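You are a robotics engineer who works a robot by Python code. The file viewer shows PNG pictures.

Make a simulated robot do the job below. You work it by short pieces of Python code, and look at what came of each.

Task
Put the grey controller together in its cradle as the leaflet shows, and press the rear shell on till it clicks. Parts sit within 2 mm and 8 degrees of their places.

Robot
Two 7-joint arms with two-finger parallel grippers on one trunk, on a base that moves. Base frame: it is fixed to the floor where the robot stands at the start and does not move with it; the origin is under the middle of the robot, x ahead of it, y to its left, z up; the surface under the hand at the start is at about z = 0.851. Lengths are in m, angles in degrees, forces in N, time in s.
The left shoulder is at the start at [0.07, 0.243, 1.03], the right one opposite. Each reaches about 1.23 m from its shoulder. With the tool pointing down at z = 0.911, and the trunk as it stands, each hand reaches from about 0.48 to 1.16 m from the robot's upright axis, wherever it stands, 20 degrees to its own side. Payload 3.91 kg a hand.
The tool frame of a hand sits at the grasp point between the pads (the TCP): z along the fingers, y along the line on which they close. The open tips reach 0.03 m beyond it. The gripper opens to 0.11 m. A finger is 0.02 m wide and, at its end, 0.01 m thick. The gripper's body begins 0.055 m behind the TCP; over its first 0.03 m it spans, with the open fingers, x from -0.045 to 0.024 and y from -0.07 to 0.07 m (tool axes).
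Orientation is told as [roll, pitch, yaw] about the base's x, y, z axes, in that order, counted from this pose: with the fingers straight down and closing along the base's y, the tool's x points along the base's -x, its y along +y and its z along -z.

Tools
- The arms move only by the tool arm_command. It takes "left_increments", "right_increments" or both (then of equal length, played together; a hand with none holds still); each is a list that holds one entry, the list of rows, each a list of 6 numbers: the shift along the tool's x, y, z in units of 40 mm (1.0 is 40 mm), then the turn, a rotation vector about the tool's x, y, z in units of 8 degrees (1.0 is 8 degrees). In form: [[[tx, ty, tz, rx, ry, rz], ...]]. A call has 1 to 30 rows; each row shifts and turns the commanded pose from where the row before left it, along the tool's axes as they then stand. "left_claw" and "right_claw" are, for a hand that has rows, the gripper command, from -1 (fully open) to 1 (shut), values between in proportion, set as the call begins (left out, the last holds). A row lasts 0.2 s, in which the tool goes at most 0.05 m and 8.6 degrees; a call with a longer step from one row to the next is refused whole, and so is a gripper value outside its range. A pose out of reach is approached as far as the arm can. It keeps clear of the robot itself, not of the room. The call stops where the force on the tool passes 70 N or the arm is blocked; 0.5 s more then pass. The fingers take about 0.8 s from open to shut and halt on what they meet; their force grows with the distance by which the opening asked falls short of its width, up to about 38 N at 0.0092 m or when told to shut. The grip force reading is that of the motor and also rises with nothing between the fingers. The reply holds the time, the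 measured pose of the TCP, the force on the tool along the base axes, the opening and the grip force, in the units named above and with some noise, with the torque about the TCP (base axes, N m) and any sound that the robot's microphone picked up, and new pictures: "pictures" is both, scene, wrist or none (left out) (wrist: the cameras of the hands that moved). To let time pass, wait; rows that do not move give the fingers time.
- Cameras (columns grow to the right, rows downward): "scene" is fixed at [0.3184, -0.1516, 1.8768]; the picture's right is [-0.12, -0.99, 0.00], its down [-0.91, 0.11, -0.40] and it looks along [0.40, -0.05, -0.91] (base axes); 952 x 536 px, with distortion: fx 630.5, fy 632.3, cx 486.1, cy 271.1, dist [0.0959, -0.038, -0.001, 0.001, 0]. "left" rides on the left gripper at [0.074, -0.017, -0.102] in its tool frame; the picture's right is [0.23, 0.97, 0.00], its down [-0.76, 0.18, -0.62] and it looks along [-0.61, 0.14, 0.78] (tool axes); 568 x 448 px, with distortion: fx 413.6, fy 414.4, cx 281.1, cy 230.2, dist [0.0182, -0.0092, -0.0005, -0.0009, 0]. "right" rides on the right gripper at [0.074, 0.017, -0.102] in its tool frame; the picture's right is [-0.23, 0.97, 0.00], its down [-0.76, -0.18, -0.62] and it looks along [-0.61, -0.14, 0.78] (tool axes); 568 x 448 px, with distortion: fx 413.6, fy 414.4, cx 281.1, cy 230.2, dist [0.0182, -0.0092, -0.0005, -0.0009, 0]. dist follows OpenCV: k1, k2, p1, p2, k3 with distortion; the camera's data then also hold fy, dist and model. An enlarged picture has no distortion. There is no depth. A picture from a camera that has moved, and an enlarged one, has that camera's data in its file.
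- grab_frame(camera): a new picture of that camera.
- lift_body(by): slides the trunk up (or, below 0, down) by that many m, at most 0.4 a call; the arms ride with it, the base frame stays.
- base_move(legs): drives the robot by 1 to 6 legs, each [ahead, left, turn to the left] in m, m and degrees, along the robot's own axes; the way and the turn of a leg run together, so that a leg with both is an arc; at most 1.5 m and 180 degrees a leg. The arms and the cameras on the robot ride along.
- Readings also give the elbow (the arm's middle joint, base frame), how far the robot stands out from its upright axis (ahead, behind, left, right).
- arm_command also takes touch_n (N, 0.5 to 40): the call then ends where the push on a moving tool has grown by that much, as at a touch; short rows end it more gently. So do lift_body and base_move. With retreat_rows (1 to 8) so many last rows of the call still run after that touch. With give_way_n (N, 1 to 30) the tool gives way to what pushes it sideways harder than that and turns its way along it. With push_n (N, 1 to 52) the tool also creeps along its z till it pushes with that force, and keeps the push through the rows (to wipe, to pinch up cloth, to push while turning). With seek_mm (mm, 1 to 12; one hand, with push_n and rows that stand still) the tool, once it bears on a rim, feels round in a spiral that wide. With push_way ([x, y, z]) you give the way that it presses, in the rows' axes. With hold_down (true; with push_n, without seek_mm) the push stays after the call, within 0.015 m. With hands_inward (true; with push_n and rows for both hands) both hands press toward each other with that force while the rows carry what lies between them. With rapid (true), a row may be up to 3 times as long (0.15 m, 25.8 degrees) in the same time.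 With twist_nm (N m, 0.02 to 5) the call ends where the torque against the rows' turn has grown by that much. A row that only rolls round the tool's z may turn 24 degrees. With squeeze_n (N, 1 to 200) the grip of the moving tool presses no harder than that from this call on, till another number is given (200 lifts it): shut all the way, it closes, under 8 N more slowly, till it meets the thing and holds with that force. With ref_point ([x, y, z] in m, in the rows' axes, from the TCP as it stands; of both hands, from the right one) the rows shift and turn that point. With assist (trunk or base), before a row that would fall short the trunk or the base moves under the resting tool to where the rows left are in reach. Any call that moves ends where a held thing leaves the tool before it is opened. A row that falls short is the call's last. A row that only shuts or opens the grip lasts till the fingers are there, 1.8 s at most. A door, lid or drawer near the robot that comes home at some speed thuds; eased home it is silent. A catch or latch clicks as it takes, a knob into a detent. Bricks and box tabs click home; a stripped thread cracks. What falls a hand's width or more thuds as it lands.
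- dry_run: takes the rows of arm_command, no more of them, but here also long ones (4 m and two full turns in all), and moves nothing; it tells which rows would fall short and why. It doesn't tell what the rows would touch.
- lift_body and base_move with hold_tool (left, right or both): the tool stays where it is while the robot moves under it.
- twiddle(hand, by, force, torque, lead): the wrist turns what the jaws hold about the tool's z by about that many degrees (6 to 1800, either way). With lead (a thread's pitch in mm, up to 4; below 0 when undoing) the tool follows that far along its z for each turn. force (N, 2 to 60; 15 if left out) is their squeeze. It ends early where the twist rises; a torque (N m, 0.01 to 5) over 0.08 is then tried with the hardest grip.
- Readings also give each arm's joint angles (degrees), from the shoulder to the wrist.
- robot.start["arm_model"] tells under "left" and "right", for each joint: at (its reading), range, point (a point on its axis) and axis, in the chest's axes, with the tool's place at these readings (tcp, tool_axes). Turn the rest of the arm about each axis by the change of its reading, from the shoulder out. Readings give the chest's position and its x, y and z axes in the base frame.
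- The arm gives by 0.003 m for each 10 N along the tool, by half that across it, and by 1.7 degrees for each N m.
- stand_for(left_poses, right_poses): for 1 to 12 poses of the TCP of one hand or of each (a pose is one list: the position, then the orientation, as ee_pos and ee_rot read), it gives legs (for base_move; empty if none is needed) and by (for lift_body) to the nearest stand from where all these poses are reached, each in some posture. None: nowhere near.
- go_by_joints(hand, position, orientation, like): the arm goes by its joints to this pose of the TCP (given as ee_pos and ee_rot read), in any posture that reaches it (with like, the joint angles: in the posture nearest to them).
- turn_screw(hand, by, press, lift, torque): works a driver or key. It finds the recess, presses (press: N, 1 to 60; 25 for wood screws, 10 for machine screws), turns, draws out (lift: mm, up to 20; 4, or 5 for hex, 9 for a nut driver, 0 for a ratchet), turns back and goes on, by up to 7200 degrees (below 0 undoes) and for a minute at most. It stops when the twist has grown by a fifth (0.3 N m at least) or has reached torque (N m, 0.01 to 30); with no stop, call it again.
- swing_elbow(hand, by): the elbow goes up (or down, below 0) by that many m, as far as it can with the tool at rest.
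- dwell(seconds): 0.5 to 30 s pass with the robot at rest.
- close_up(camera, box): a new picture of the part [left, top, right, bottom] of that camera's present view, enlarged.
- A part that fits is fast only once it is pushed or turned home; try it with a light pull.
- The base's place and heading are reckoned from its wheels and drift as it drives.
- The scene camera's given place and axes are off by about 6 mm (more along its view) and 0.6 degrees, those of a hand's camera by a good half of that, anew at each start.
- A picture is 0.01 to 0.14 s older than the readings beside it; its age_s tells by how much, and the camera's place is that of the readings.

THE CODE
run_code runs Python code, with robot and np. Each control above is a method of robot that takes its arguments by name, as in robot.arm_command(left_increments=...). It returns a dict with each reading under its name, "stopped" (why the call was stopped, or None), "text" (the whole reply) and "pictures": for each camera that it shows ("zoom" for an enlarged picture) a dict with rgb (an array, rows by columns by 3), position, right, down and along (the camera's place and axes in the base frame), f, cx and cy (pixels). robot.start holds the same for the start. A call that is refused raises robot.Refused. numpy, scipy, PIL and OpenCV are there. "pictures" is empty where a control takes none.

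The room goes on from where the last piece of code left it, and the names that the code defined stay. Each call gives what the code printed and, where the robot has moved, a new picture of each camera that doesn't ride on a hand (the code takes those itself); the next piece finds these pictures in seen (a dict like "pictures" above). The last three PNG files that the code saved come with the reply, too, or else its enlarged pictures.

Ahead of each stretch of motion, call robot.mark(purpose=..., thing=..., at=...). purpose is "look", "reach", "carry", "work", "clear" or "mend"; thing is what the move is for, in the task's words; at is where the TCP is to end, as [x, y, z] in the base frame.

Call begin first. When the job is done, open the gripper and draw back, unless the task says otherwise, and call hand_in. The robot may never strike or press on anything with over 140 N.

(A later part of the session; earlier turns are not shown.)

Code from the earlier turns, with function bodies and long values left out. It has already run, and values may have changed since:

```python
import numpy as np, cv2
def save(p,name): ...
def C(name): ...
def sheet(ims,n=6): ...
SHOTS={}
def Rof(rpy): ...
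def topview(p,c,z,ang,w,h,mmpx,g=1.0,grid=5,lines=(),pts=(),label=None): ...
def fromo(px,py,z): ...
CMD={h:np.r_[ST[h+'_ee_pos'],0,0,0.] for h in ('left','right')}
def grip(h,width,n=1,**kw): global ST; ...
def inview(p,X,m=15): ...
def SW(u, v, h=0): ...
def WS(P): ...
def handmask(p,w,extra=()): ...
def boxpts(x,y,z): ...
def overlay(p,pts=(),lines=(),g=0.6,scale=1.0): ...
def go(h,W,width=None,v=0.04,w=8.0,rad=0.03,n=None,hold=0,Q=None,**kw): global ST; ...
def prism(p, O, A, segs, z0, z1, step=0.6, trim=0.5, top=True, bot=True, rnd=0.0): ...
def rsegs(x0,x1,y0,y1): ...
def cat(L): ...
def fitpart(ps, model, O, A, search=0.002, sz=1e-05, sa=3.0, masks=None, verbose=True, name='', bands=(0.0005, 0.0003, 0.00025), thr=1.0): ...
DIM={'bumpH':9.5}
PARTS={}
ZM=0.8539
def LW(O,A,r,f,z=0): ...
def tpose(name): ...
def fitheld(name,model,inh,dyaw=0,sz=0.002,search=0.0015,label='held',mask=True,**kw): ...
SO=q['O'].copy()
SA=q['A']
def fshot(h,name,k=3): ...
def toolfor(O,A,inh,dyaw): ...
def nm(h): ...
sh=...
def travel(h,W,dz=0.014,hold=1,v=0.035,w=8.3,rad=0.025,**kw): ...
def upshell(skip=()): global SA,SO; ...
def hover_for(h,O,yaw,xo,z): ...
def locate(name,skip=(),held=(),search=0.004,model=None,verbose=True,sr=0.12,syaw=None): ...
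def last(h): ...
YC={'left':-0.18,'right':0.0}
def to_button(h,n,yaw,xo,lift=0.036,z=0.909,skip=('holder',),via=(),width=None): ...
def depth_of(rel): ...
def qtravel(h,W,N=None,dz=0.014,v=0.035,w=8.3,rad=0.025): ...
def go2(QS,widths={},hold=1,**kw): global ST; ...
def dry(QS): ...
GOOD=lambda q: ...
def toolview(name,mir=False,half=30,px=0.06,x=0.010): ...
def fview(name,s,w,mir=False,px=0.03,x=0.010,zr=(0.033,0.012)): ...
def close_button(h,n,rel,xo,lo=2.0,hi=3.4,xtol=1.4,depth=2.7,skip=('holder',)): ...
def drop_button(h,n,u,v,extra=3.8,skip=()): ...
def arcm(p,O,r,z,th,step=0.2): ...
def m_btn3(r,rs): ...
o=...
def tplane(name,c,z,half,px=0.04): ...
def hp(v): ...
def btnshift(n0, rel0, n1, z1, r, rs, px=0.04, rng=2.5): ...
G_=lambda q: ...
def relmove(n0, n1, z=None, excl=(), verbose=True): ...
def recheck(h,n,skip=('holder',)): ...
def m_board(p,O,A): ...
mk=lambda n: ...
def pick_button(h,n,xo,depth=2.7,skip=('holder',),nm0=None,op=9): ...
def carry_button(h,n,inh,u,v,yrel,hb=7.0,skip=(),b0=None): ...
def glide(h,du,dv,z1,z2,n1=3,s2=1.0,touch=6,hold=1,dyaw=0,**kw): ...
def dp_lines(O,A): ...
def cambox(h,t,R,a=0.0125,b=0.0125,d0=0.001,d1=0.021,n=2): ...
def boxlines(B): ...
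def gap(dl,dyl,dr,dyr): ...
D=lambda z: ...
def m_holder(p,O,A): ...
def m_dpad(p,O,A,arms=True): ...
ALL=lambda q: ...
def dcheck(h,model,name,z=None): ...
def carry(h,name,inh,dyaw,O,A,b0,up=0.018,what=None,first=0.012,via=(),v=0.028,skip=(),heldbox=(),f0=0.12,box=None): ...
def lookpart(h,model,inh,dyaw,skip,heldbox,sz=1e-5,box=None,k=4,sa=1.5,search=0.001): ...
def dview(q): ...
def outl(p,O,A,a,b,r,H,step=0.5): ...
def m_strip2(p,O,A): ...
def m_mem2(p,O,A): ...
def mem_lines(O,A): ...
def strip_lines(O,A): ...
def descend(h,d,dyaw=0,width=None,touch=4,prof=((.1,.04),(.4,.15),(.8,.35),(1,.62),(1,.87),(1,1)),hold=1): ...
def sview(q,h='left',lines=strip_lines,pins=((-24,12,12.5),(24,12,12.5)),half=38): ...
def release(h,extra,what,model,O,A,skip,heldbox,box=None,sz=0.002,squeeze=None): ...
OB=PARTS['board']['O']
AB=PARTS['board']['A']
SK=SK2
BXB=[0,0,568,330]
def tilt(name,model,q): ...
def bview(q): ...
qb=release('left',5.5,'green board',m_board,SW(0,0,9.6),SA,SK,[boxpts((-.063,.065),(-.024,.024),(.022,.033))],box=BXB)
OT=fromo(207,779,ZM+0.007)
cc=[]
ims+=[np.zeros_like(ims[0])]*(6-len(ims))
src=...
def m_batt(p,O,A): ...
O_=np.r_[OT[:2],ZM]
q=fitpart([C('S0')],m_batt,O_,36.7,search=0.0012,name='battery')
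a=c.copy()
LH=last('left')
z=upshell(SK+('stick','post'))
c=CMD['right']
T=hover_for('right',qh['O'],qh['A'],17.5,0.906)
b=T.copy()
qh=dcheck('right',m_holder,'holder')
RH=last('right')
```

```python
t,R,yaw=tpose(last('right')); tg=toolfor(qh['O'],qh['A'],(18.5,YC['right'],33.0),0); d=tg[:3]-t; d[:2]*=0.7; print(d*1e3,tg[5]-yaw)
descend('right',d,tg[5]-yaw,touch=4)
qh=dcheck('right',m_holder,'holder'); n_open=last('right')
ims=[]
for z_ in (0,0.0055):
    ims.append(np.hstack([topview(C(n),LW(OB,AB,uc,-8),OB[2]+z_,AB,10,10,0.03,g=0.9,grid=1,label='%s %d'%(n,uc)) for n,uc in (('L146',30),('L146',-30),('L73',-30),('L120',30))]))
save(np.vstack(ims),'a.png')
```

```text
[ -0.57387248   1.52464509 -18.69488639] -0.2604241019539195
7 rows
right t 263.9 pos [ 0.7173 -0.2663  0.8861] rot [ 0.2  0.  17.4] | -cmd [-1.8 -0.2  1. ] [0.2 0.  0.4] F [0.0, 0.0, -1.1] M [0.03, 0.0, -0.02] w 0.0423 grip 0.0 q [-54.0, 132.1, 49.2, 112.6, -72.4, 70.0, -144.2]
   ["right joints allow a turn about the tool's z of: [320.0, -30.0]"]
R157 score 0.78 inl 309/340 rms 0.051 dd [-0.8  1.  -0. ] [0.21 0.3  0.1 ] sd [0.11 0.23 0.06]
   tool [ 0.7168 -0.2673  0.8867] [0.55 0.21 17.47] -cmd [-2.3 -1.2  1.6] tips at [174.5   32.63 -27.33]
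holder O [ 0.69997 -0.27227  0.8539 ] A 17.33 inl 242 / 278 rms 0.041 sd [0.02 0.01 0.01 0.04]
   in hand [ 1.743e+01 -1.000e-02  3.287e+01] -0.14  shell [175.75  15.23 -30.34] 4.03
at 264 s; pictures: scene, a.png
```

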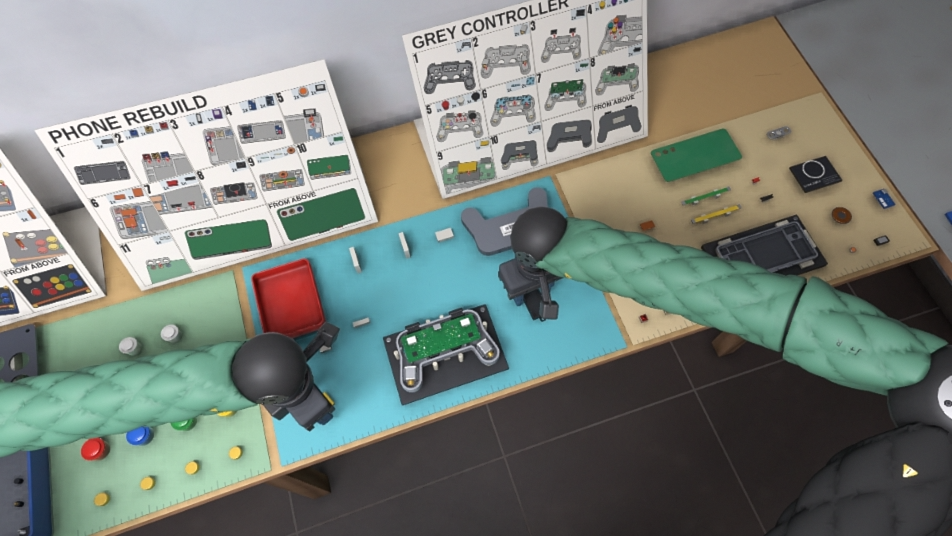

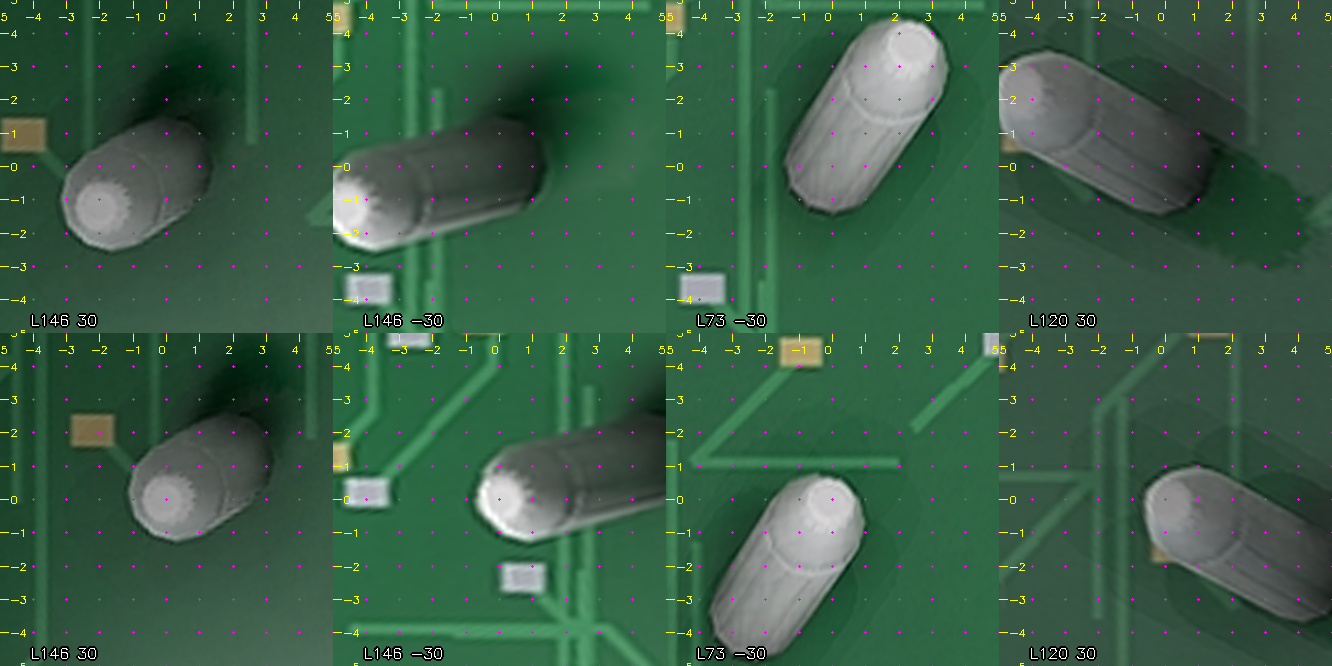

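```python
import inspect
import glob,re
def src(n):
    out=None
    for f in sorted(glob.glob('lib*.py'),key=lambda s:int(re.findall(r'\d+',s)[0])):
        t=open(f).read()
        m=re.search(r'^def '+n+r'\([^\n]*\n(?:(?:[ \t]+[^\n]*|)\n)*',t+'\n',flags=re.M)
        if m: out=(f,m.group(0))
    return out
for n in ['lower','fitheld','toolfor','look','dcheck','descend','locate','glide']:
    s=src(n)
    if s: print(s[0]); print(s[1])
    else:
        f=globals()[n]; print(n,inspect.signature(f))
```

```text
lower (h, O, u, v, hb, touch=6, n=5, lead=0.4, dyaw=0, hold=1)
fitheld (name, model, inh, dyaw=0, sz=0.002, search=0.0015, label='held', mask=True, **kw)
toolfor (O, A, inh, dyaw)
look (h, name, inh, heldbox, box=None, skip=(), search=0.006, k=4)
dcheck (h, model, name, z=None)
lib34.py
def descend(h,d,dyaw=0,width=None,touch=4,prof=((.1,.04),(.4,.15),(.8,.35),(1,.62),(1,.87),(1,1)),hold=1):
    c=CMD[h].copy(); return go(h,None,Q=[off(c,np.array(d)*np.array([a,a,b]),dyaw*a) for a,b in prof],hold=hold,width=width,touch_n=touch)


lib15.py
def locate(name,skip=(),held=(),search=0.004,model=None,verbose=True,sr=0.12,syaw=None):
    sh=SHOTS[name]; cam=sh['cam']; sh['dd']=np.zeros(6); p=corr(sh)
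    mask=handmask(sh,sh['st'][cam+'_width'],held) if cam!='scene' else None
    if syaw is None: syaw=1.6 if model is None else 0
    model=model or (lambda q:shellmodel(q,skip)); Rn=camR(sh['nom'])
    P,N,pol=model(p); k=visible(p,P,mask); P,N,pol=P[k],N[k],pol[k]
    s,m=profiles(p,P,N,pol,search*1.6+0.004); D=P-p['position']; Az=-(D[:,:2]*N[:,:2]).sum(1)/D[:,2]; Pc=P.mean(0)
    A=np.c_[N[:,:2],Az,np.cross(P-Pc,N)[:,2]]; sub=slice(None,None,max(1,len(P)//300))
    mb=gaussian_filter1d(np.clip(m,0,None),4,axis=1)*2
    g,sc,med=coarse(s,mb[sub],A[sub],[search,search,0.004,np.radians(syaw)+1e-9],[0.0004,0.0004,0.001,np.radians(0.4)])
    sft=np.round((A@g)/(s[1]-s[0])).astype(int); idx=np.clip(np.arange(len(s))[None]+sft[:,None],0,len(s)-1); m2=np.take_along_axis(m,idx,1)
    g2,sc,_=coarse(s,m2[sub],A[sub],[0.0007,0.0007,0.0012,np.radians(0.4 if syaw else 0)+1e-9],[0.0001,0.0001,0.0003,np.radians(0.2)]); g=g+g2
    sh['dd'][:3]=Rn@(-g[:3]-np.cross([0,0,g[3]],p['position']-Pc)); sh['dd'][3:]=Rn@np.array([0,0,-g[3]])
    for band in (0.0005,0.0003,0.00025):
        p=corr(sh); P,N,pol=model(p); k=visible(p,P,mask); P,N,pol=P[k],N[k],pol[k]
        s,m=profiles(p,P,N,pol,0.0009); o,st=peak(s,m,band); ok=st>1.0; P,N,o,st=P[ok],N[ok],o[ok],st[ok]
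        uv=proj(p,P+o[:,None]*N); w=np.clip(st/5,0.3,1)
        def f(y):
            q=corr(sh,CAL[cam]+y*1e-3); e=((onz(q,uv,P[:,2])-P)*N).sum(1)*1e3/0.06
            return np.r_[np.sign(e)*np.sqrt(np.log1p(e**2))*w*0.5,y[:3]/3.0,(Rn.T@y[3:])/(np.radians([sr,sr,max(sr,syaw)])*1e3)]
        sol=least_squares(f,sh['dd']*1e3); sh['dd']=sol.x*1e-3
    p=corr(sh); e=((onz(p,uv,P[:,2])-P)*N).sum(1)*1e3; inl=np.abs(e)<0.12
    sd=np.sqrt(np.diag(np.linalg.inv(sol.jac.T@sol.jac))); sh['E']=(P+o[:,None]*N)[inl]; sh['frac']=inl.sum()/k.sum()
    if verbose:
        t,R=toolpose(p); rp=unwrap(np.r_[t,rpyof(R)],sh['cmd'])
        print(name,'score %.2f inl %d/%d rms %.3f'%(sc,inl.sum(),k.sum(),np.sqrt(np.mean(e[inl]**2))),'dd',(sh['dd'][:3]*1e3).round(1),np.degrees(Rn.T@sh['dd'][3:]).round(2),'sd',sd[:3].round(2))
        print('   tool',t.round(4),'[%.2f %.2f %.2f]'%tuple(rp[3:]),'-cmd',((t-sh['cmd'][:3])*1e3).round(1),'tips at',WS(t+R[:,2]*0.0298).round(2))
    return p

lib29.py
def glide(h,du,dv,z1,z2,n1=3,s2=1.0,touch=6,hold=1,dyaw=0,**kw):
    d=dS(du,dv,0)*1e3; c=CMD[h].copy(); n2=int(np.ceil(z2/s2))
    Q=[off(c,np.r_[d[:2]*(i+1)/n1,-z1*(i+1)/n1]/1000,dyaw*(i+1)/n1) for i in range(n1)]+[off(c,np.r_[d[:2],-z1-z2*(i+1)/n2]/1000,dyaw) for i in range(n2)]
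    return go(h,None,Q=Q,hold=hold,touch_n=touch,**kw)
at 264 s; pictures: none, as the robot has not moved
```

```python
from PIL import Image
s=robot.grab_frame(camera='scene')['pictures']['scene']; Image.fromarray(s['rgb']).save('scene.png')
r=robot.grab_frame(camera='right')['pictures']['right']; Image.fromarray(r['rgb']).resize((1136,896),Image.LANCZOS).save('a.png')
z=robot.close_up(camera='scene',box=[330,150,660,340])['pictures']['zoom']; Image.fromarray(z['rgb']).save('b.png'); print(z['rgb'].shape)
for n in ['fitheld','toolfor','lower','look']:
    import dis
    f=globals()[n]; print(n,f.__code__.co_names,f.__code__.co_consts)
```

```text
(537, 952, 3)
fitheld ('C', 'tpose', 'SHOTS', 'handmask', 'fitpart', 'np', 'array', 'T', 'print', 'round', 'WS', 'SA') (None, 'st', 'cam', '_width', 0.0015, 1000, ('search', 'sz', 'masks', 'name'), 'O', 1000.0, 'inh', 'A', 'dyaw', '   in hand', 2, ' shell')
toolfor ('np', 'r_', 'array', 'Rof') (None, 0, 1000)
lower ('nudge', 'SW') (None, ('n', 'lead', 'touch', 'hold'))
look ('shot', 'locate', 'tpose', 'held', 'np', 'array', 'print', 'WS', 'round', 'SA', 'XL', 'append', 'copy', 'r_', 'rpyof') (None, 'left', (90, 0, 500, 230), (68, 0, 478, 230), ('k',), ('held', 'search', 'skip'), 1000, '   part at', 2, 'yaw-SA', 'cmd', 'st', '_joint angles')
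at 264 s; pictures: scene.png, a.png, b.png
```

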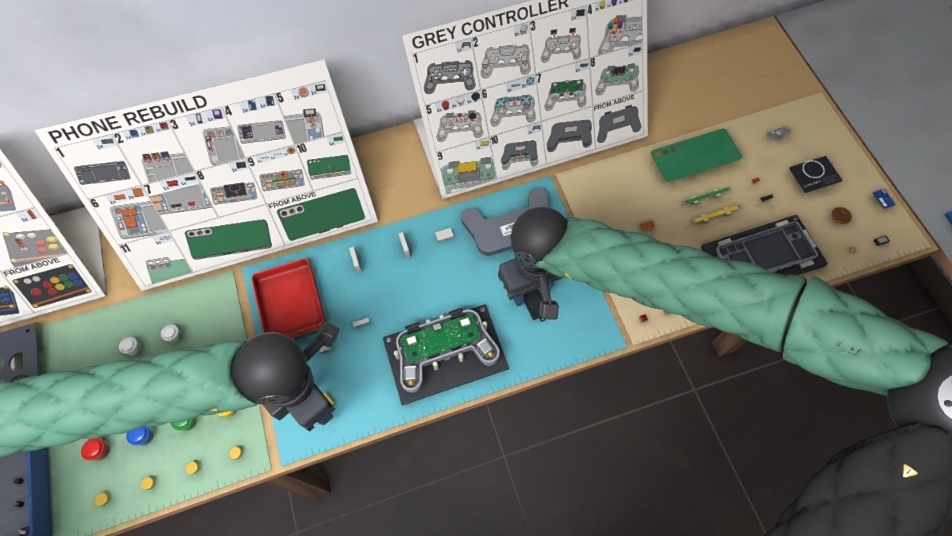

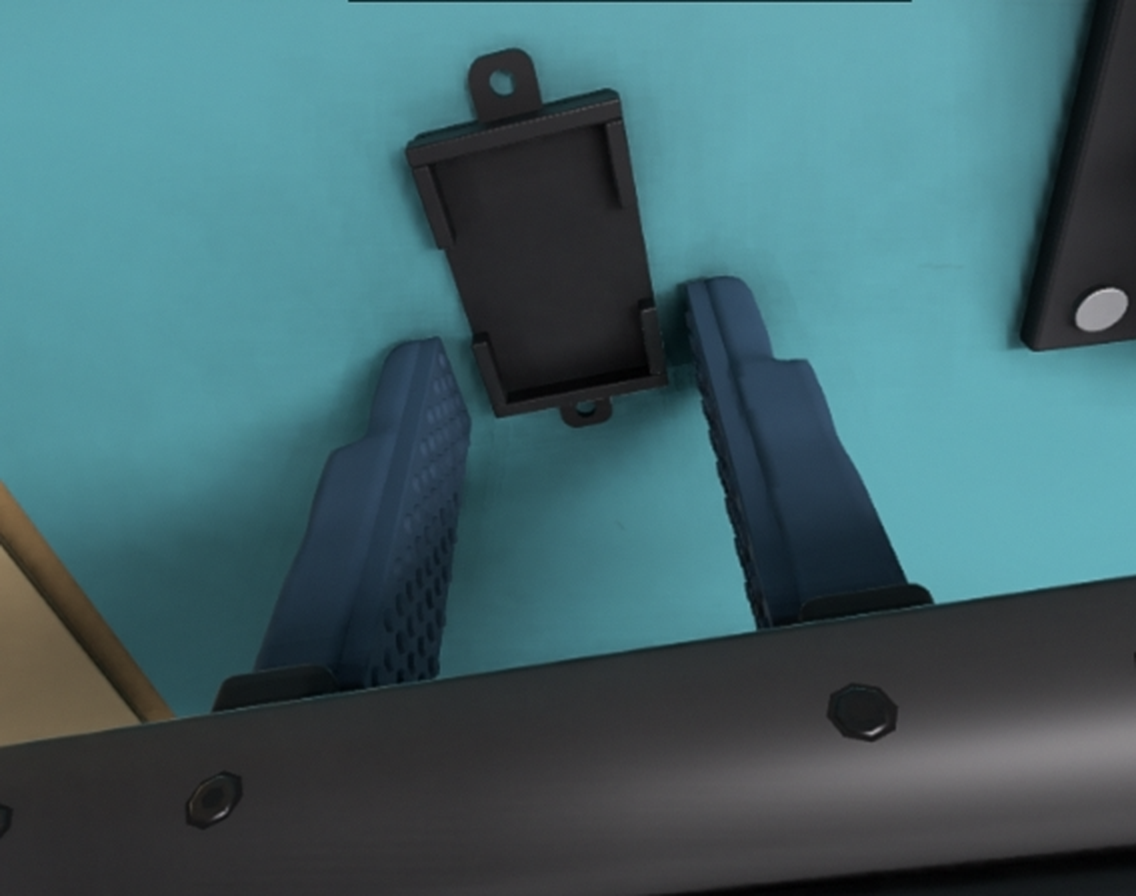

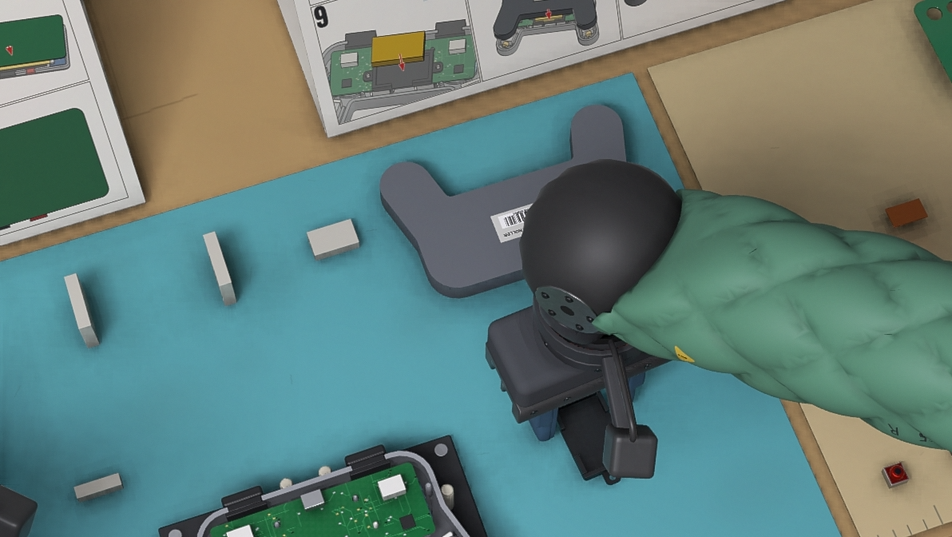

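View leaf.png

```text
The path leaf.png is not an absolute path, it should start with `/`. Maybe you meant /leaf.png?
```

```python
import os; print(os.getcwd())
ims=[]
for b in ([580,45,650,105],[432,140,502,200],[490,120,560,180],[545,95,650,165]):
    z=robot.close_up(camera='scene',box=b)['pictures']['zoom']; ims.append(Image.fromarray(z['rgb']))
W=sum(i.width for i in ims[:2]); im=Image.new('RGB',(max(W,sum(i.width for i in ims[2:])),2*ims[0].height+10))
im.paste(ims[0],(0,0)); im.paste(ims[1],(ims[0].width,0)); im.paste(ims[2],(0,ims[0].height)); im.paste(ims[3],(ims[2].width,ims[0].height)); im.save('a.png'); print(im.size)
```

```text
/workdir/runs/start0
(1904, 1084)
at 264 s; pictures: a.png
```

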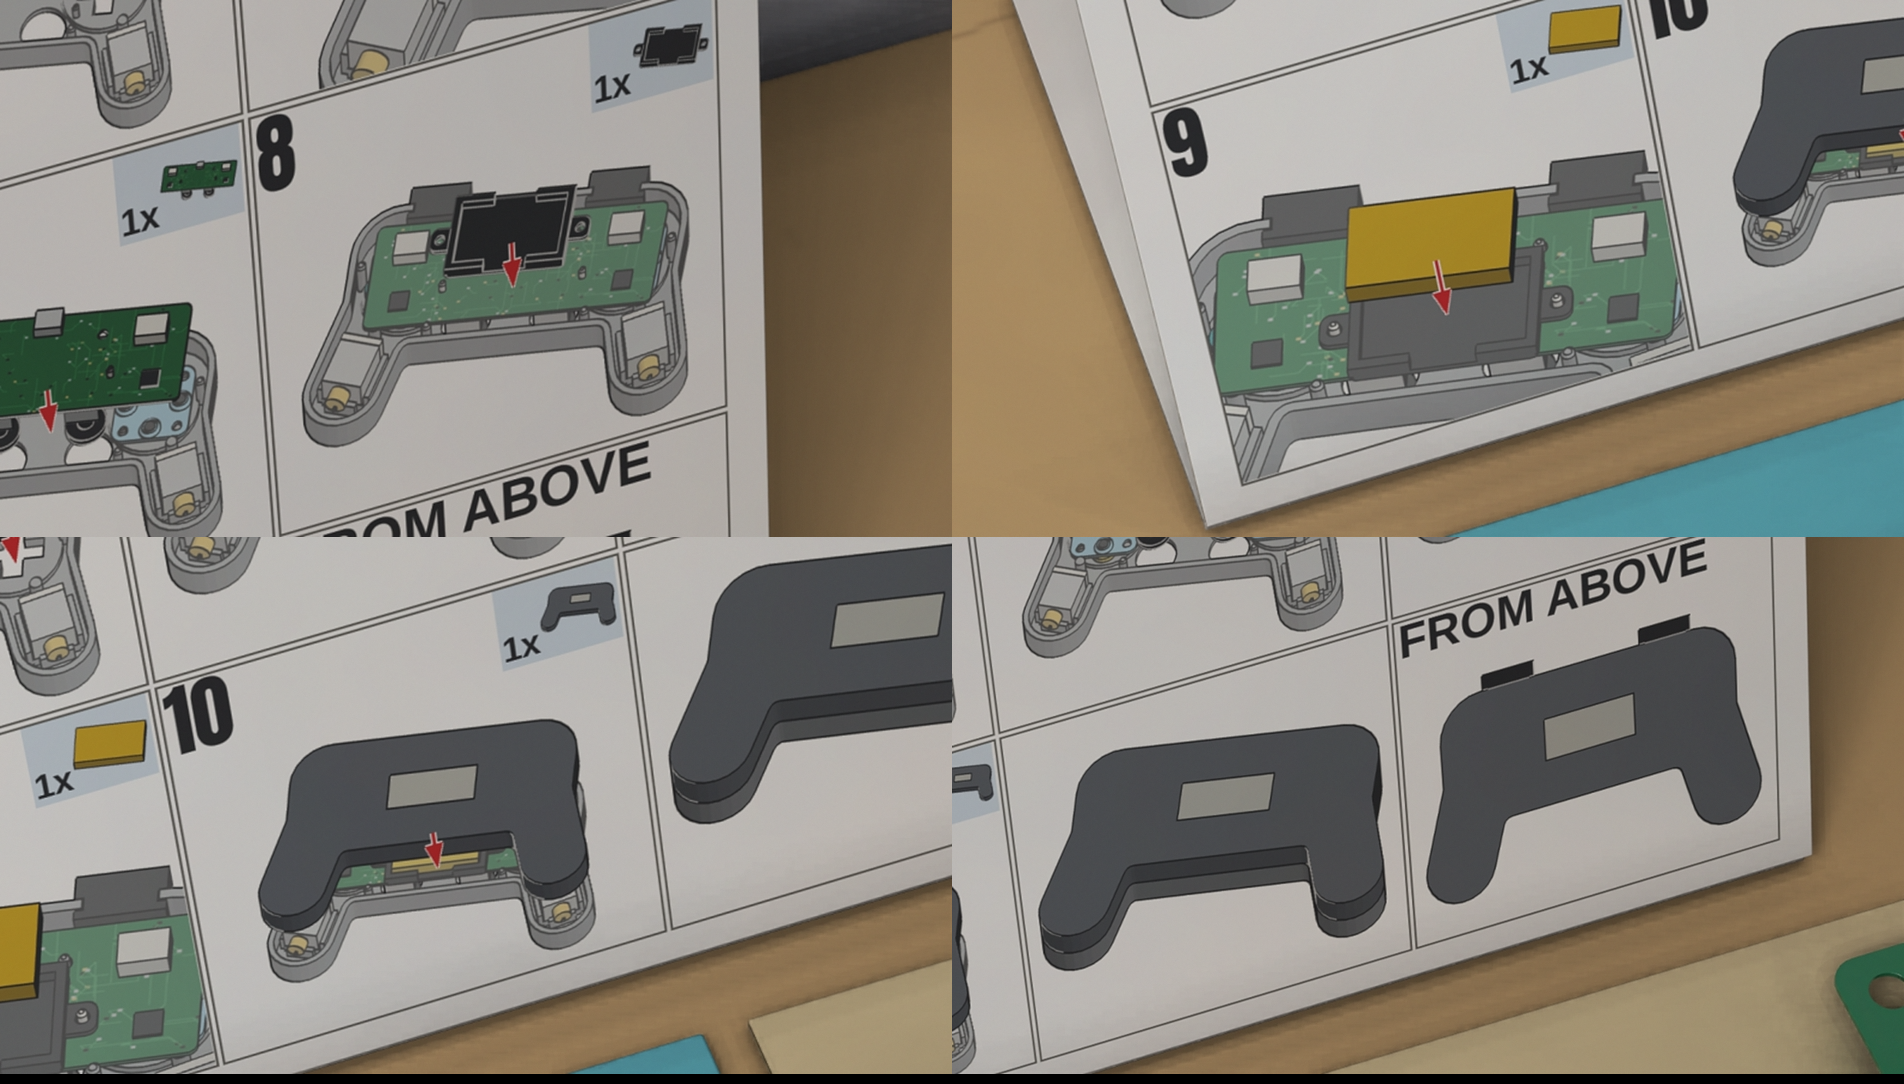

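```python
t,R,_=tpose('R157')
robot.mark(purpose='reach',thing='battery holder',at=[float(x) for x in t])
r=grip('right',0.0,n=1,squeeze_n=20)
m=fshot('right',nm('right')); n1=m['name']
s=src('cambox'); print(s[1] if s else '')
s=src('relmove'); print(s[1] if s else '')
Image.fromarray(m['rgb']).resize((1136,896)).save('a.png')
```

```text
right t 265.1 pos [ 0.7174 -0.2674  0.8868] rot [ 0.3 -0.2 17. ] | -cmd [-1.7 -1.3  1.7] [ 0.3 -0.2  0. ] F [0.3, 1.1, -0.1] M [-0.02, 0.0, 0.02] w 0.0323 grip 18.5 q [-53.8, 132.0, 49.1, 112.8, -72.5, 69.8, -143.7]
   ["right joints allow a turn about the tool's z of: [320.0, -30.0]"]
(h, t, R, a=0.0125, b=0.0125, d0=0.001, d1=0.021, n=2)

at 265 s; pictures: scene, a.png
```

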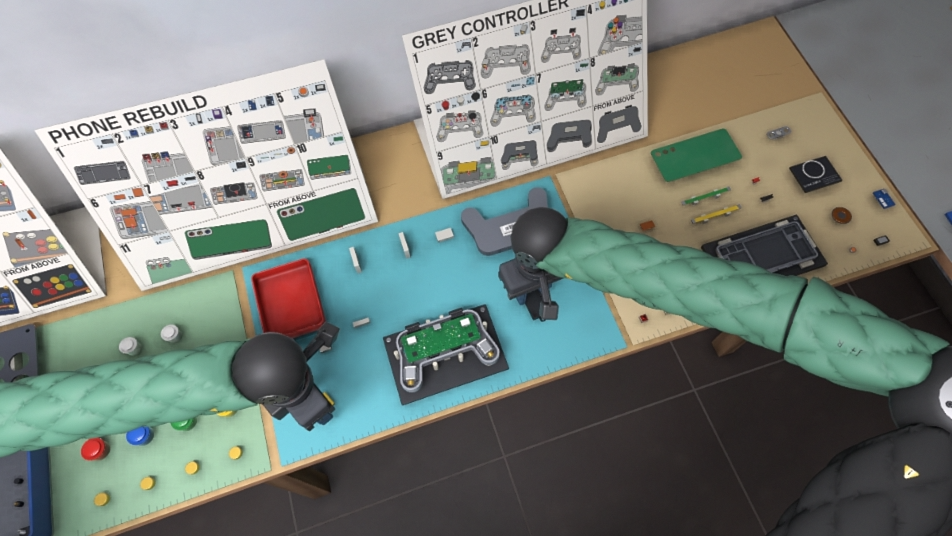

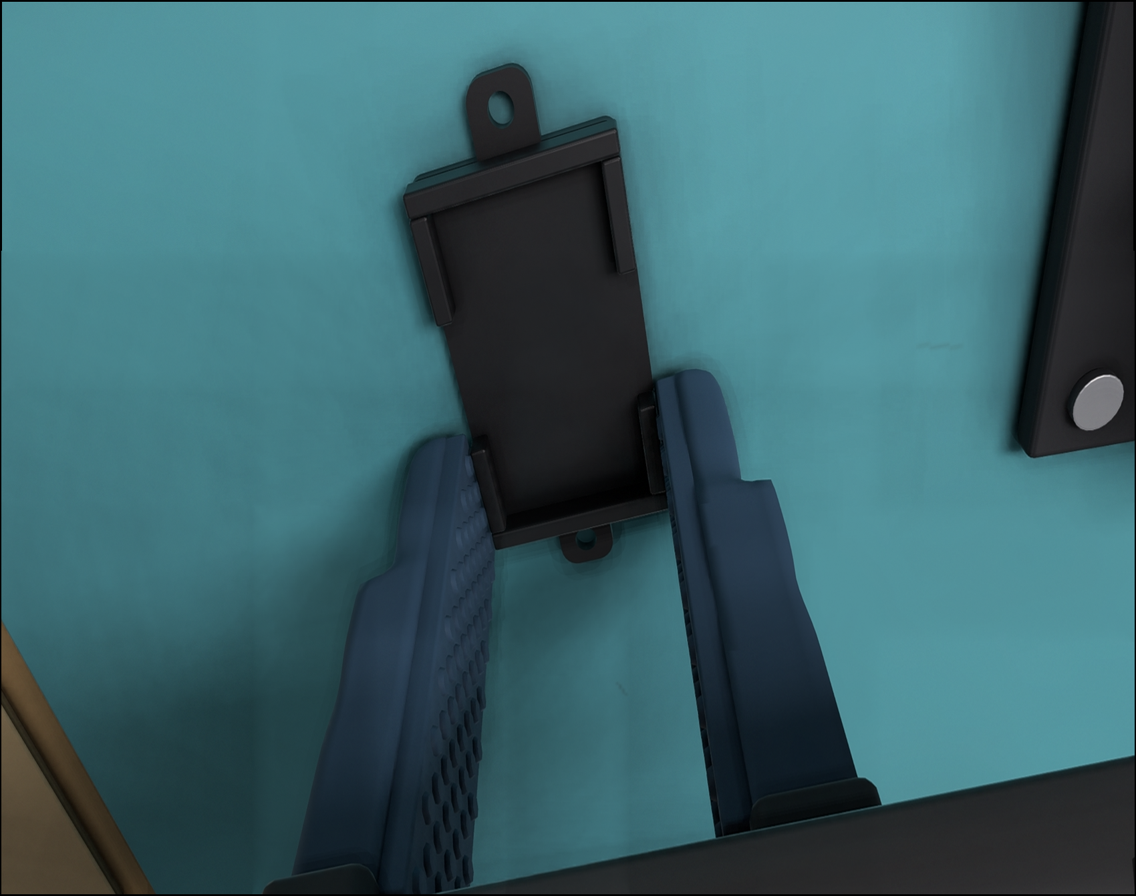

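```python
SHOTS[n1]['dd']=SHOTS['R157']['dd'].copy()
qH=fitheld(n1,m_holder,qh['inh'],qh['dyaw'],sz=0.0005,search=0.001,sa=2)
INH=qH['inh'].copy(); DY=qH['dyaw']; print(INH,DY)
T=toolfor(SW(0,-8,25),SA-90,INH,DY); print(T, WS(T[:3]))
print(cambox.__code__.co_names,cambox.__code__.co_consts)
tl,Rl,_=tpose('L155')
cl=cambox('left',tl,Rl); cr=cambox('right',T[:3],Rof(T[3:])); print(np.shape(cl)); 
from scipy.spatial.distance import cdist
cl=np.array(cl).reshape(-1,3); cr=np.array(cr).reshape(-1,3)
print(cl.min(0),cl.max(0)); print(cr.min(0),cr.max(0)); print(cdist(cl,cr).min())
Image.fromarray(m['rgb']).resize((568,448)).save('a.png')
```

```text
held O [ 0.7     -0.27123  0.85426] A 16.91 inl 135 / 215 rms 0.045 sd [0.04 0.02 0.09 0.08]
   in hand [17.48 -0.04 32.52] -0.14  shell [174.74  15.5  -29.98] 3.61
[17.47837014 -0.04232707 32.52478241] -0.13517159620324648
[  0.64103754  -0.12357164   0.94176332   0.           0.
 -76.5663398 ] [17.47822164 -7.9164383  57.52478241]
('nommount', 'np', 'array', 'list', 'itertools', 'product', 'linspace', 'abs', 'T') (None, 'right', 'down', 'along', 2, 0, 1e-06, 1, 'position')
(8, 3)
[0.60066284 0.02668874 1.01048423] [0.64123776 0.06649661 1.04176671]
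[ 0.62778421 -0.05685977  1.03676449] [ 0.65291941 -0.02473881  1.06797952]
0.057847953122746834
at 265 s; pictures: a.png
```

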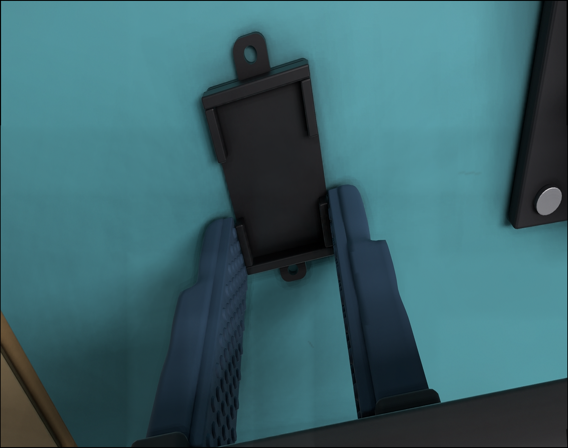

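```python
INH=np.array([17.46,-0.05,32.7]); DY=-0.135
carry('right','holder',INH,DY,SW(0,-8,21),SA-90,np.array([-0.0025,0,0.0028]),up=0.014,what='battery holder',f0=0.10)
SKB=SK+('stick','post')
HB=boxpts((17.5-36,17.5+36),(-18,18),(25,34))
print(np.array(HB).shape, np.array(HB)[:2])
m=fshot('right',nm('right')); Image.fromarray(m['rgb']).resize((1136,896)).save('a.png')
```

```text
16 rows
right t 268.9 pos [ 0.6404 -0.1224  0.936 ] rot [  0.    0.1 -76.3] | -cmd [-3.1  1.2  0.9] [0.  0.1 0.3] F [-0.3, 0.1, 0.3] M [0.01, -0.03, 0.03] w 0.0323 grip 18.3 q [-47.2, 144.3, 50.5, 120.5, -64.7, 65.0, -36.4]
   ["right joints allow a turn about the tool's z of: [210.0, -140.0]"]
(8, 3) [[-18.5 -18.   25. ]
 [-18.5 -18.   34. ]]
at 269 s; pictures: scene, a.png
```

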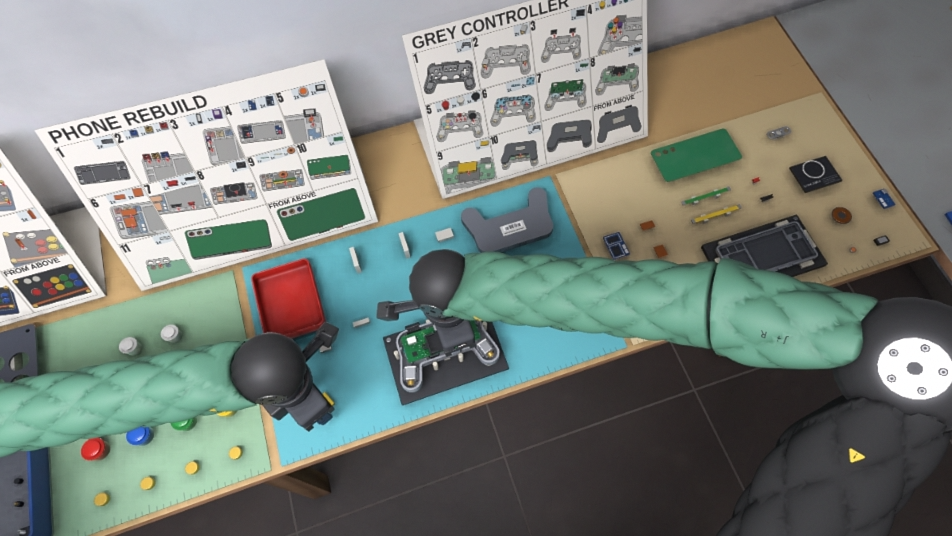

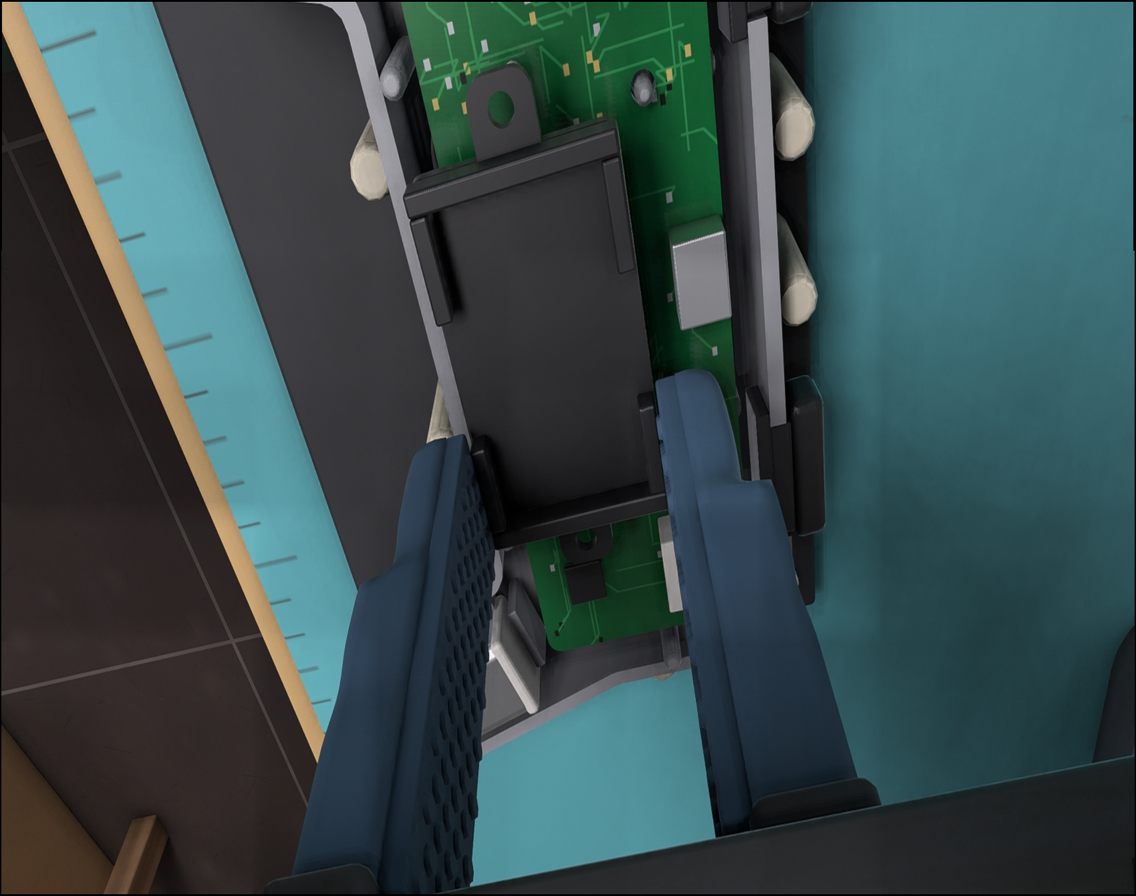

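```python
n2=m['name']
p=locate(n2,skip=SKB,held=HB,search=0.005)
q=fitheld(n2,m_holder,INH,DY,sz=1e-5,search=0.001,sa=1.5)
qb=fitpart(C(n2),m_board,SW(-0.2,0,8),SA,search=0.001,sz=0.001,sa=1,masks=[handmask(C(n2),0.0323,HB)],name='board'); print(WS(qb['O']),qb['A']-SA)
print([ (k,v['cam'],WS(tpose(k)[0]).round(0).tolist(),round(v['cmd'][5])) for k,v in list(SHOTS.items())[-30:] if v['cam']!='scene' and 'dd' in v])
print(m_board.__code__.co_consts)
sh=SHOTS[n2]; Image.fromarray(np.asarray(overlay(C(n2),pts=sh['E'][::2],scale=0.7))).save('a.png') if not isinstance(overlay(C(n2)),Image.Image) else overlay(C(n2),pts=sh['E'][::2],scale=0.7).save('a.png')
```

```text
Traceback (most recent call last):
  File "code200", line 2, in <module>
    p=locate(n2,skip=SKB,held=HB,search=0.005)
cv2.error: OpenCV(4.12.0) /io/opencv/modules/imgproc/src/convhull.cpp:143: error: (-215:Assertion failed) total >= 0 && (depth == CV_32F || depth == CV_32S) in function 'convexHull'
at 269 s; pictures: none, as the robot has not moved
```

```python
HB=[boxpts((17.5-26.5,17.5+26.5),(-17.5,17.5),(26,33.5)),boxpts((17.5-35,17.5+35),(-5.5,5.5),(30,33.5))]
p=locate(n2,skip=SKB,held=HB,search=0.005)
q=fitheld(n2,m_holder,INH,DY,sz=1e-5,search=0.001,sa=1.5)
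qb=fitpart(C(n2),m_board,SW(-0.2,0,8),SA,search=0.001,sz=0.001,sa=1,masks=[handmask(C(n2),0.0323,HB)],name='board'); print(WS(qb['O']),qb['A']-SA)
print([ (k,WS(tpose(k)[0]).round(0).tolist(),round(v['cmd'][5])) for k,v in list(SHOTS.items())[-30:] if v['cam']!='scene' and 'dd' in v])
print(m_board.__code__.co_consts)
sh=SHOTS[n2]; o=overlay(C(n2),pts=sh['E'][::2],scale=0.7); print(type(o))
(o if isinstance(o,Image.Image) else Image.fromarray(o)).save('a.png')
```

```text
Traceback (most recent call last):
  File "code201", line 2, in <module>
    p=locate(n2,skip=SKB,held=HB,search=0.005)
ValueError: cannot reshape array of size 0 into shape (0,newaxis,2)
at 269 s; pictures: none, as the robot has not moved
```

```python
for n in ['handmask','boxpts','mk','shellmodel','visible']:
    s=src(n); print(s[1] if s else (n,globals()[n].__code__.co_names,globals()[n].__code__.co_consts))
import subprocess
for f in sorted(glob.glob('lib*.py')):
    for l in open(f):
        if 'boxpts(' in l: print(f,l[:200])
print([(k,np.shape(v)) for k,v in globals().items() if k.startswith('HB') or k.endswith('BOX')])
```

```text
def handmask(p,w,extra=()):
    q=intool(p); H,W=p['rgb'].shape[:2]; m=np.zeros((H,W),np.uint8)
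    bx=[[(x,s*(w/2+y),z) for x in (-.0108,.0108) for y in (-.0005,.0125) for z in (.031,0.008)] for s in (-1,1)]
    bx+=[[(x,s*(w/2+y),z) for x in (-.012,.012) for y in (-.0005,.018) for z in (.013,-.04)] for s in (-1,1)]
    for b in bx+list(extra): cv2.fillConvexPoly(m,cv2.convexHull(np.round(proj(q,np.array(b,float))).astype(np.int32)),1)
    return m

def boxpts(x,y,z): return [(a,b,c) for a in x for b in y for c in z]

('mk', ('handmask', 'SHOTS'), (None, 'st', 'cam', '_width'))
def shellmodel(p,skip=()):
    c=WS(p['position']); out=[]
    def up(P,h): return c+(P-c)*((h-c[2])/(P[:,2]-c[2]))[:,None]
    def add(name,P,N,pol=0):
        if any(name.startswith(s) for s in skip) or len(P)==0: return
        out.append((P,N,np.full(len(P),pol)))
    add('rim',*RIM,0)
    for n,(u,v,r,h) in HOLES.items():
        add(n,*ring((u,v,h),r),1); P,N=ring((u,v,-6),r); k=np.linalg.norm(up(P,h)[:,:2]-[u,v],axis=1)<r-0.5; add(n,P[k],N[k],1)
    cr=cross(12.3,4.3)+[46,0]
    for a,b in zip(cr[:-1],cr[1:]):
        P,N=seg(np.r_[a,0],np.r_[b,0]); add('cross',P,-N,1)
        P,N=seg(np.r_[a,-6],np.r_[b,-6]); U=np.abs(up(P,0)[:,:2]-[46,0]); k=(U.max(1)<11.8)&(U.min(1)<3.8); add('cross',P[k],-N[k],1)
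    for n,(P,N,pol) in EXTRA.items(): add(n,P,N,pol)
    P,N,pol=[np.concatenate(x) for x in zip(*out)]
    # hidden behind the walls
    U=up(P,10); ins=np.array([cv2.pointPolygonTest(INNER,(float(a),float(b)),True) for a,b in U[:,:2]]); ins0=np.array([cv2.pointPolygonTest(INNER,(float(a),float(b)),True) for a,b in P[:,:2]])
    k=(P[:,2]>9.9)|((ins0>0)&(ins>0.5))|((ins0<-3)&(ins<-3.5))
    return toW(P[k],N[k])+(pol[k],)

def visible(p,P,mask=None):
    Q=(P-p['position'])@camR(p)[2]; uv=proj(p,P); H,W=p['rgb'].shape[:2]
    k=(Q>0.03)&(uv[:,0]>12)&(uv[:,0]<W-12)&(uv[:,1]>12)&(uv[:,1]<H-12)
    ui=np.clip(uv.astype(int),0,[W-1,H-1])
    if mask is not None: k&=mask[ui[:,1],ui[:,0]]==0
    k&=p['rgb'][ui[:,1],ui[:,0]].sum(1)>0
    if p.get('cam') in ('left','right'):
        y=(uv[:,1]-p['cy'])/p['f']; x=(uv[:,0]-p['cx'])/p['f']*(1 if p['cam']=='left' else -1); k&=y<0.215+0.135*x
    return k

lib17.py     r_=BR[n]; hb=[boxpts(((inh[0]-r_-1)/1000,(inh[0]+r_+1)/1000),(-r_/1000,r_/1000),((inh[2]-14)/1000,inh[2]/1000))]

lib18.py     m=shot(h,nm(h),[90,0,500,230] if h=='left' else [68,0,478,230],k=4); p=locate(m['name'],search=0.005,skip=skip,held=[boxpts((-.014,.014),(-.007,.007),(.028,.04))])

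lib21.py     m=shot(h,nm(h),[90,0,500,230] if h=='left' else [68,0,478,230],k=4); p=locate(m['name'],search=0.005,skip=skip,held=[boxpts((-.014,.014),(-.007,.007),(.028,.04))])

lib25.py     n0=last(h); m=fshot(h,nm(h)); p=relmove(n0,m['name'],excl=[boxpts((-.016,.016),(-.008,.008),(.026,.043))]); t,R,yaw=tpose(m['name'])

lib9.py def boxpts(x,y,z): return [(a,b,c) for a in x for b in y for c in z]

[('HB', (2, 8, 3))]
at 269 s; pictures: none, as the robot has not moved
```

```python
HB=[np.array(b)/1000 for b in HB]
p=locate(n2,skip=SKB,held=HB,search=0.005)
q=fitheld(n2,m_holder,INH,DY,sz=1e-5,search=0.001,sa=1.5)
qb=fitpart(C(n2),m_board,SW(-0.2,0,8),SA,search=0.001,sz=0.001,sa=1,masks=[handmask(C(n2),0.0323,HB)],name='board'); print(WS(qb['O']),qb['A']-SA)
print([ (k,WS(tpose(k)[0]).round(0).tolist(),round(v['cmd'][5])) for k,v in list(SHOTS.items())[-30:] if v['cam']!='scene' and 'dd' in v])
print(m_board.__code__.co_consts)
sh=SHOTS[n2]; o=overlay(C(n2),pts=sh['E'][::2],scale=0.7); print(type(o))
(o if isinstance(o,Image.Image) else Image.fromarray(o)).save('a.png')
```

```text
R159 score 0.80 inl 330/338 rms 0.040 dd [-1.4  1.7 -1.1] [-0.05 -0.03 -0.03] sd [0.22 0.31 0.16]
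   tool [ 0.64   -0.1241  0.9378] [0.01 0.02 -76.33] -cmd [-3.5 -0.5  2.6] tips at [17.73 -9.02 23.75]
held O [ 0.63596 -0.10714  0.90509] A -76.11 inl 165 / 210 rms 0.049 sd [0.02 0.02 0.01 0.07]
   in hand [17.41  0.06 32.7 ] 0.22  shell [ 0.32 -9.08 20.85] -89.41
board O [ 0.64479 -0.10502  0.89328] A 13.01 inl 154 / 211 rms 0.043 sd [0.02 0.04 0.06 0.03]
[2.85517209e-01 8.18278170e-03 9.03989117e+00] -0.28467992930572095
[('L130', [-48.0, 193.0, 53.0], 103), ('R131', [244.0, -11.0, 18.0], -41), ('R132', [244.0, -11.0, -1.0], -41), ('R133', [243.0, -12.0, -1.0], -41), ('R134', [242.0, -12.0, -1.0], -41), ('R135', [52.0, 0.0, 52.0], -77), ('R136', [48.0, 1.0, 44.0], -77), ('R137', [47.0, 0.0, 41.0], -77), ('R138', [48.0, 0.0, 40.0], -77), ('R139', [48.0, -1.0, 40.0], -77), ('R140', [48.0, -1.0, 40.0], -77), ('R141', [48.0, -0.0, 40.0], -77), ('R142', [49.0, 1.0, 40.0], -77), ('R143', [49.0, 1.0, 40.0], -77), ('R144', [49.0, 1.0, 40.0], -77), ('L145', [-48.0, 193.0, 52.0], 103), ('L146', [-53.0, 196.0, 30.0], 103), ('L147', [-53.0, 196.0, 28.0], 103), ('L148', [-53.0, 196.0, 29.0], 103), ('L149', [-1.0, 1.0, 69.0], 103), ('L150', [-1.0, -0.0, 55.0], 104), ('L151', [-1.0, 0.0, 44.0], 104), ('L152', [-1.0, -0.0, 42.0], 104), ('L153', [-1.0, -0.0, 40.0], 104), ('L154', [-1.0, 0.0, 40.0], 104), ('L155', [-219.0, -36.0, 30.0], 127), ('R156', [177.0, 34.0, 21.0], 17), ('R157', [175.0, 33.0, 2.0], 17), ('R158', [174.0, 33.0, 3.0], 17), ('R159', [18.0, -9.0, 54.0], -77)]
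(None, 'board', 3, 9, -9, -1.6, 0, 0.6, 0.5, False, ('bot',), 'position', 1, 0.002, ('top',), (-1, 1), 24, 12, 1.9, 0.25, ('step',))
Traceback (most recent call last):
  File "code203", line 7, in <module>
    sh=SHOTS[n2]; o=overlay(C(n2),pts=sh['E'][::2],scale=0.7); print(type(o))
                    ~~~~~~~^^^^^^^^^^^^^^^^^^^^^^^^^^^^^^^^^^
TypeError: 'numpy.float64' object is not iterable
at 269 s; pictures: none, as the robot has not moved
```

```python
ims=[]
for h_ in (6,10):
  for nme in ('R159','R135','L149','L153'):
    ims.append(topview(C(nme),SW(0,-5,0)[:2],SW(0,0,h_)[2],SA,90,90,0.2,grid=10,label=f'{nme} h{h_}'))
o=sheet(ims,4); print(type(o))
(o if isinstance(o,Image.Image) else Image.fromarray(o)).save('a.png')
```

```text
<class 'numpy.ndarray'>
at 269 s; pictures: a.png
```

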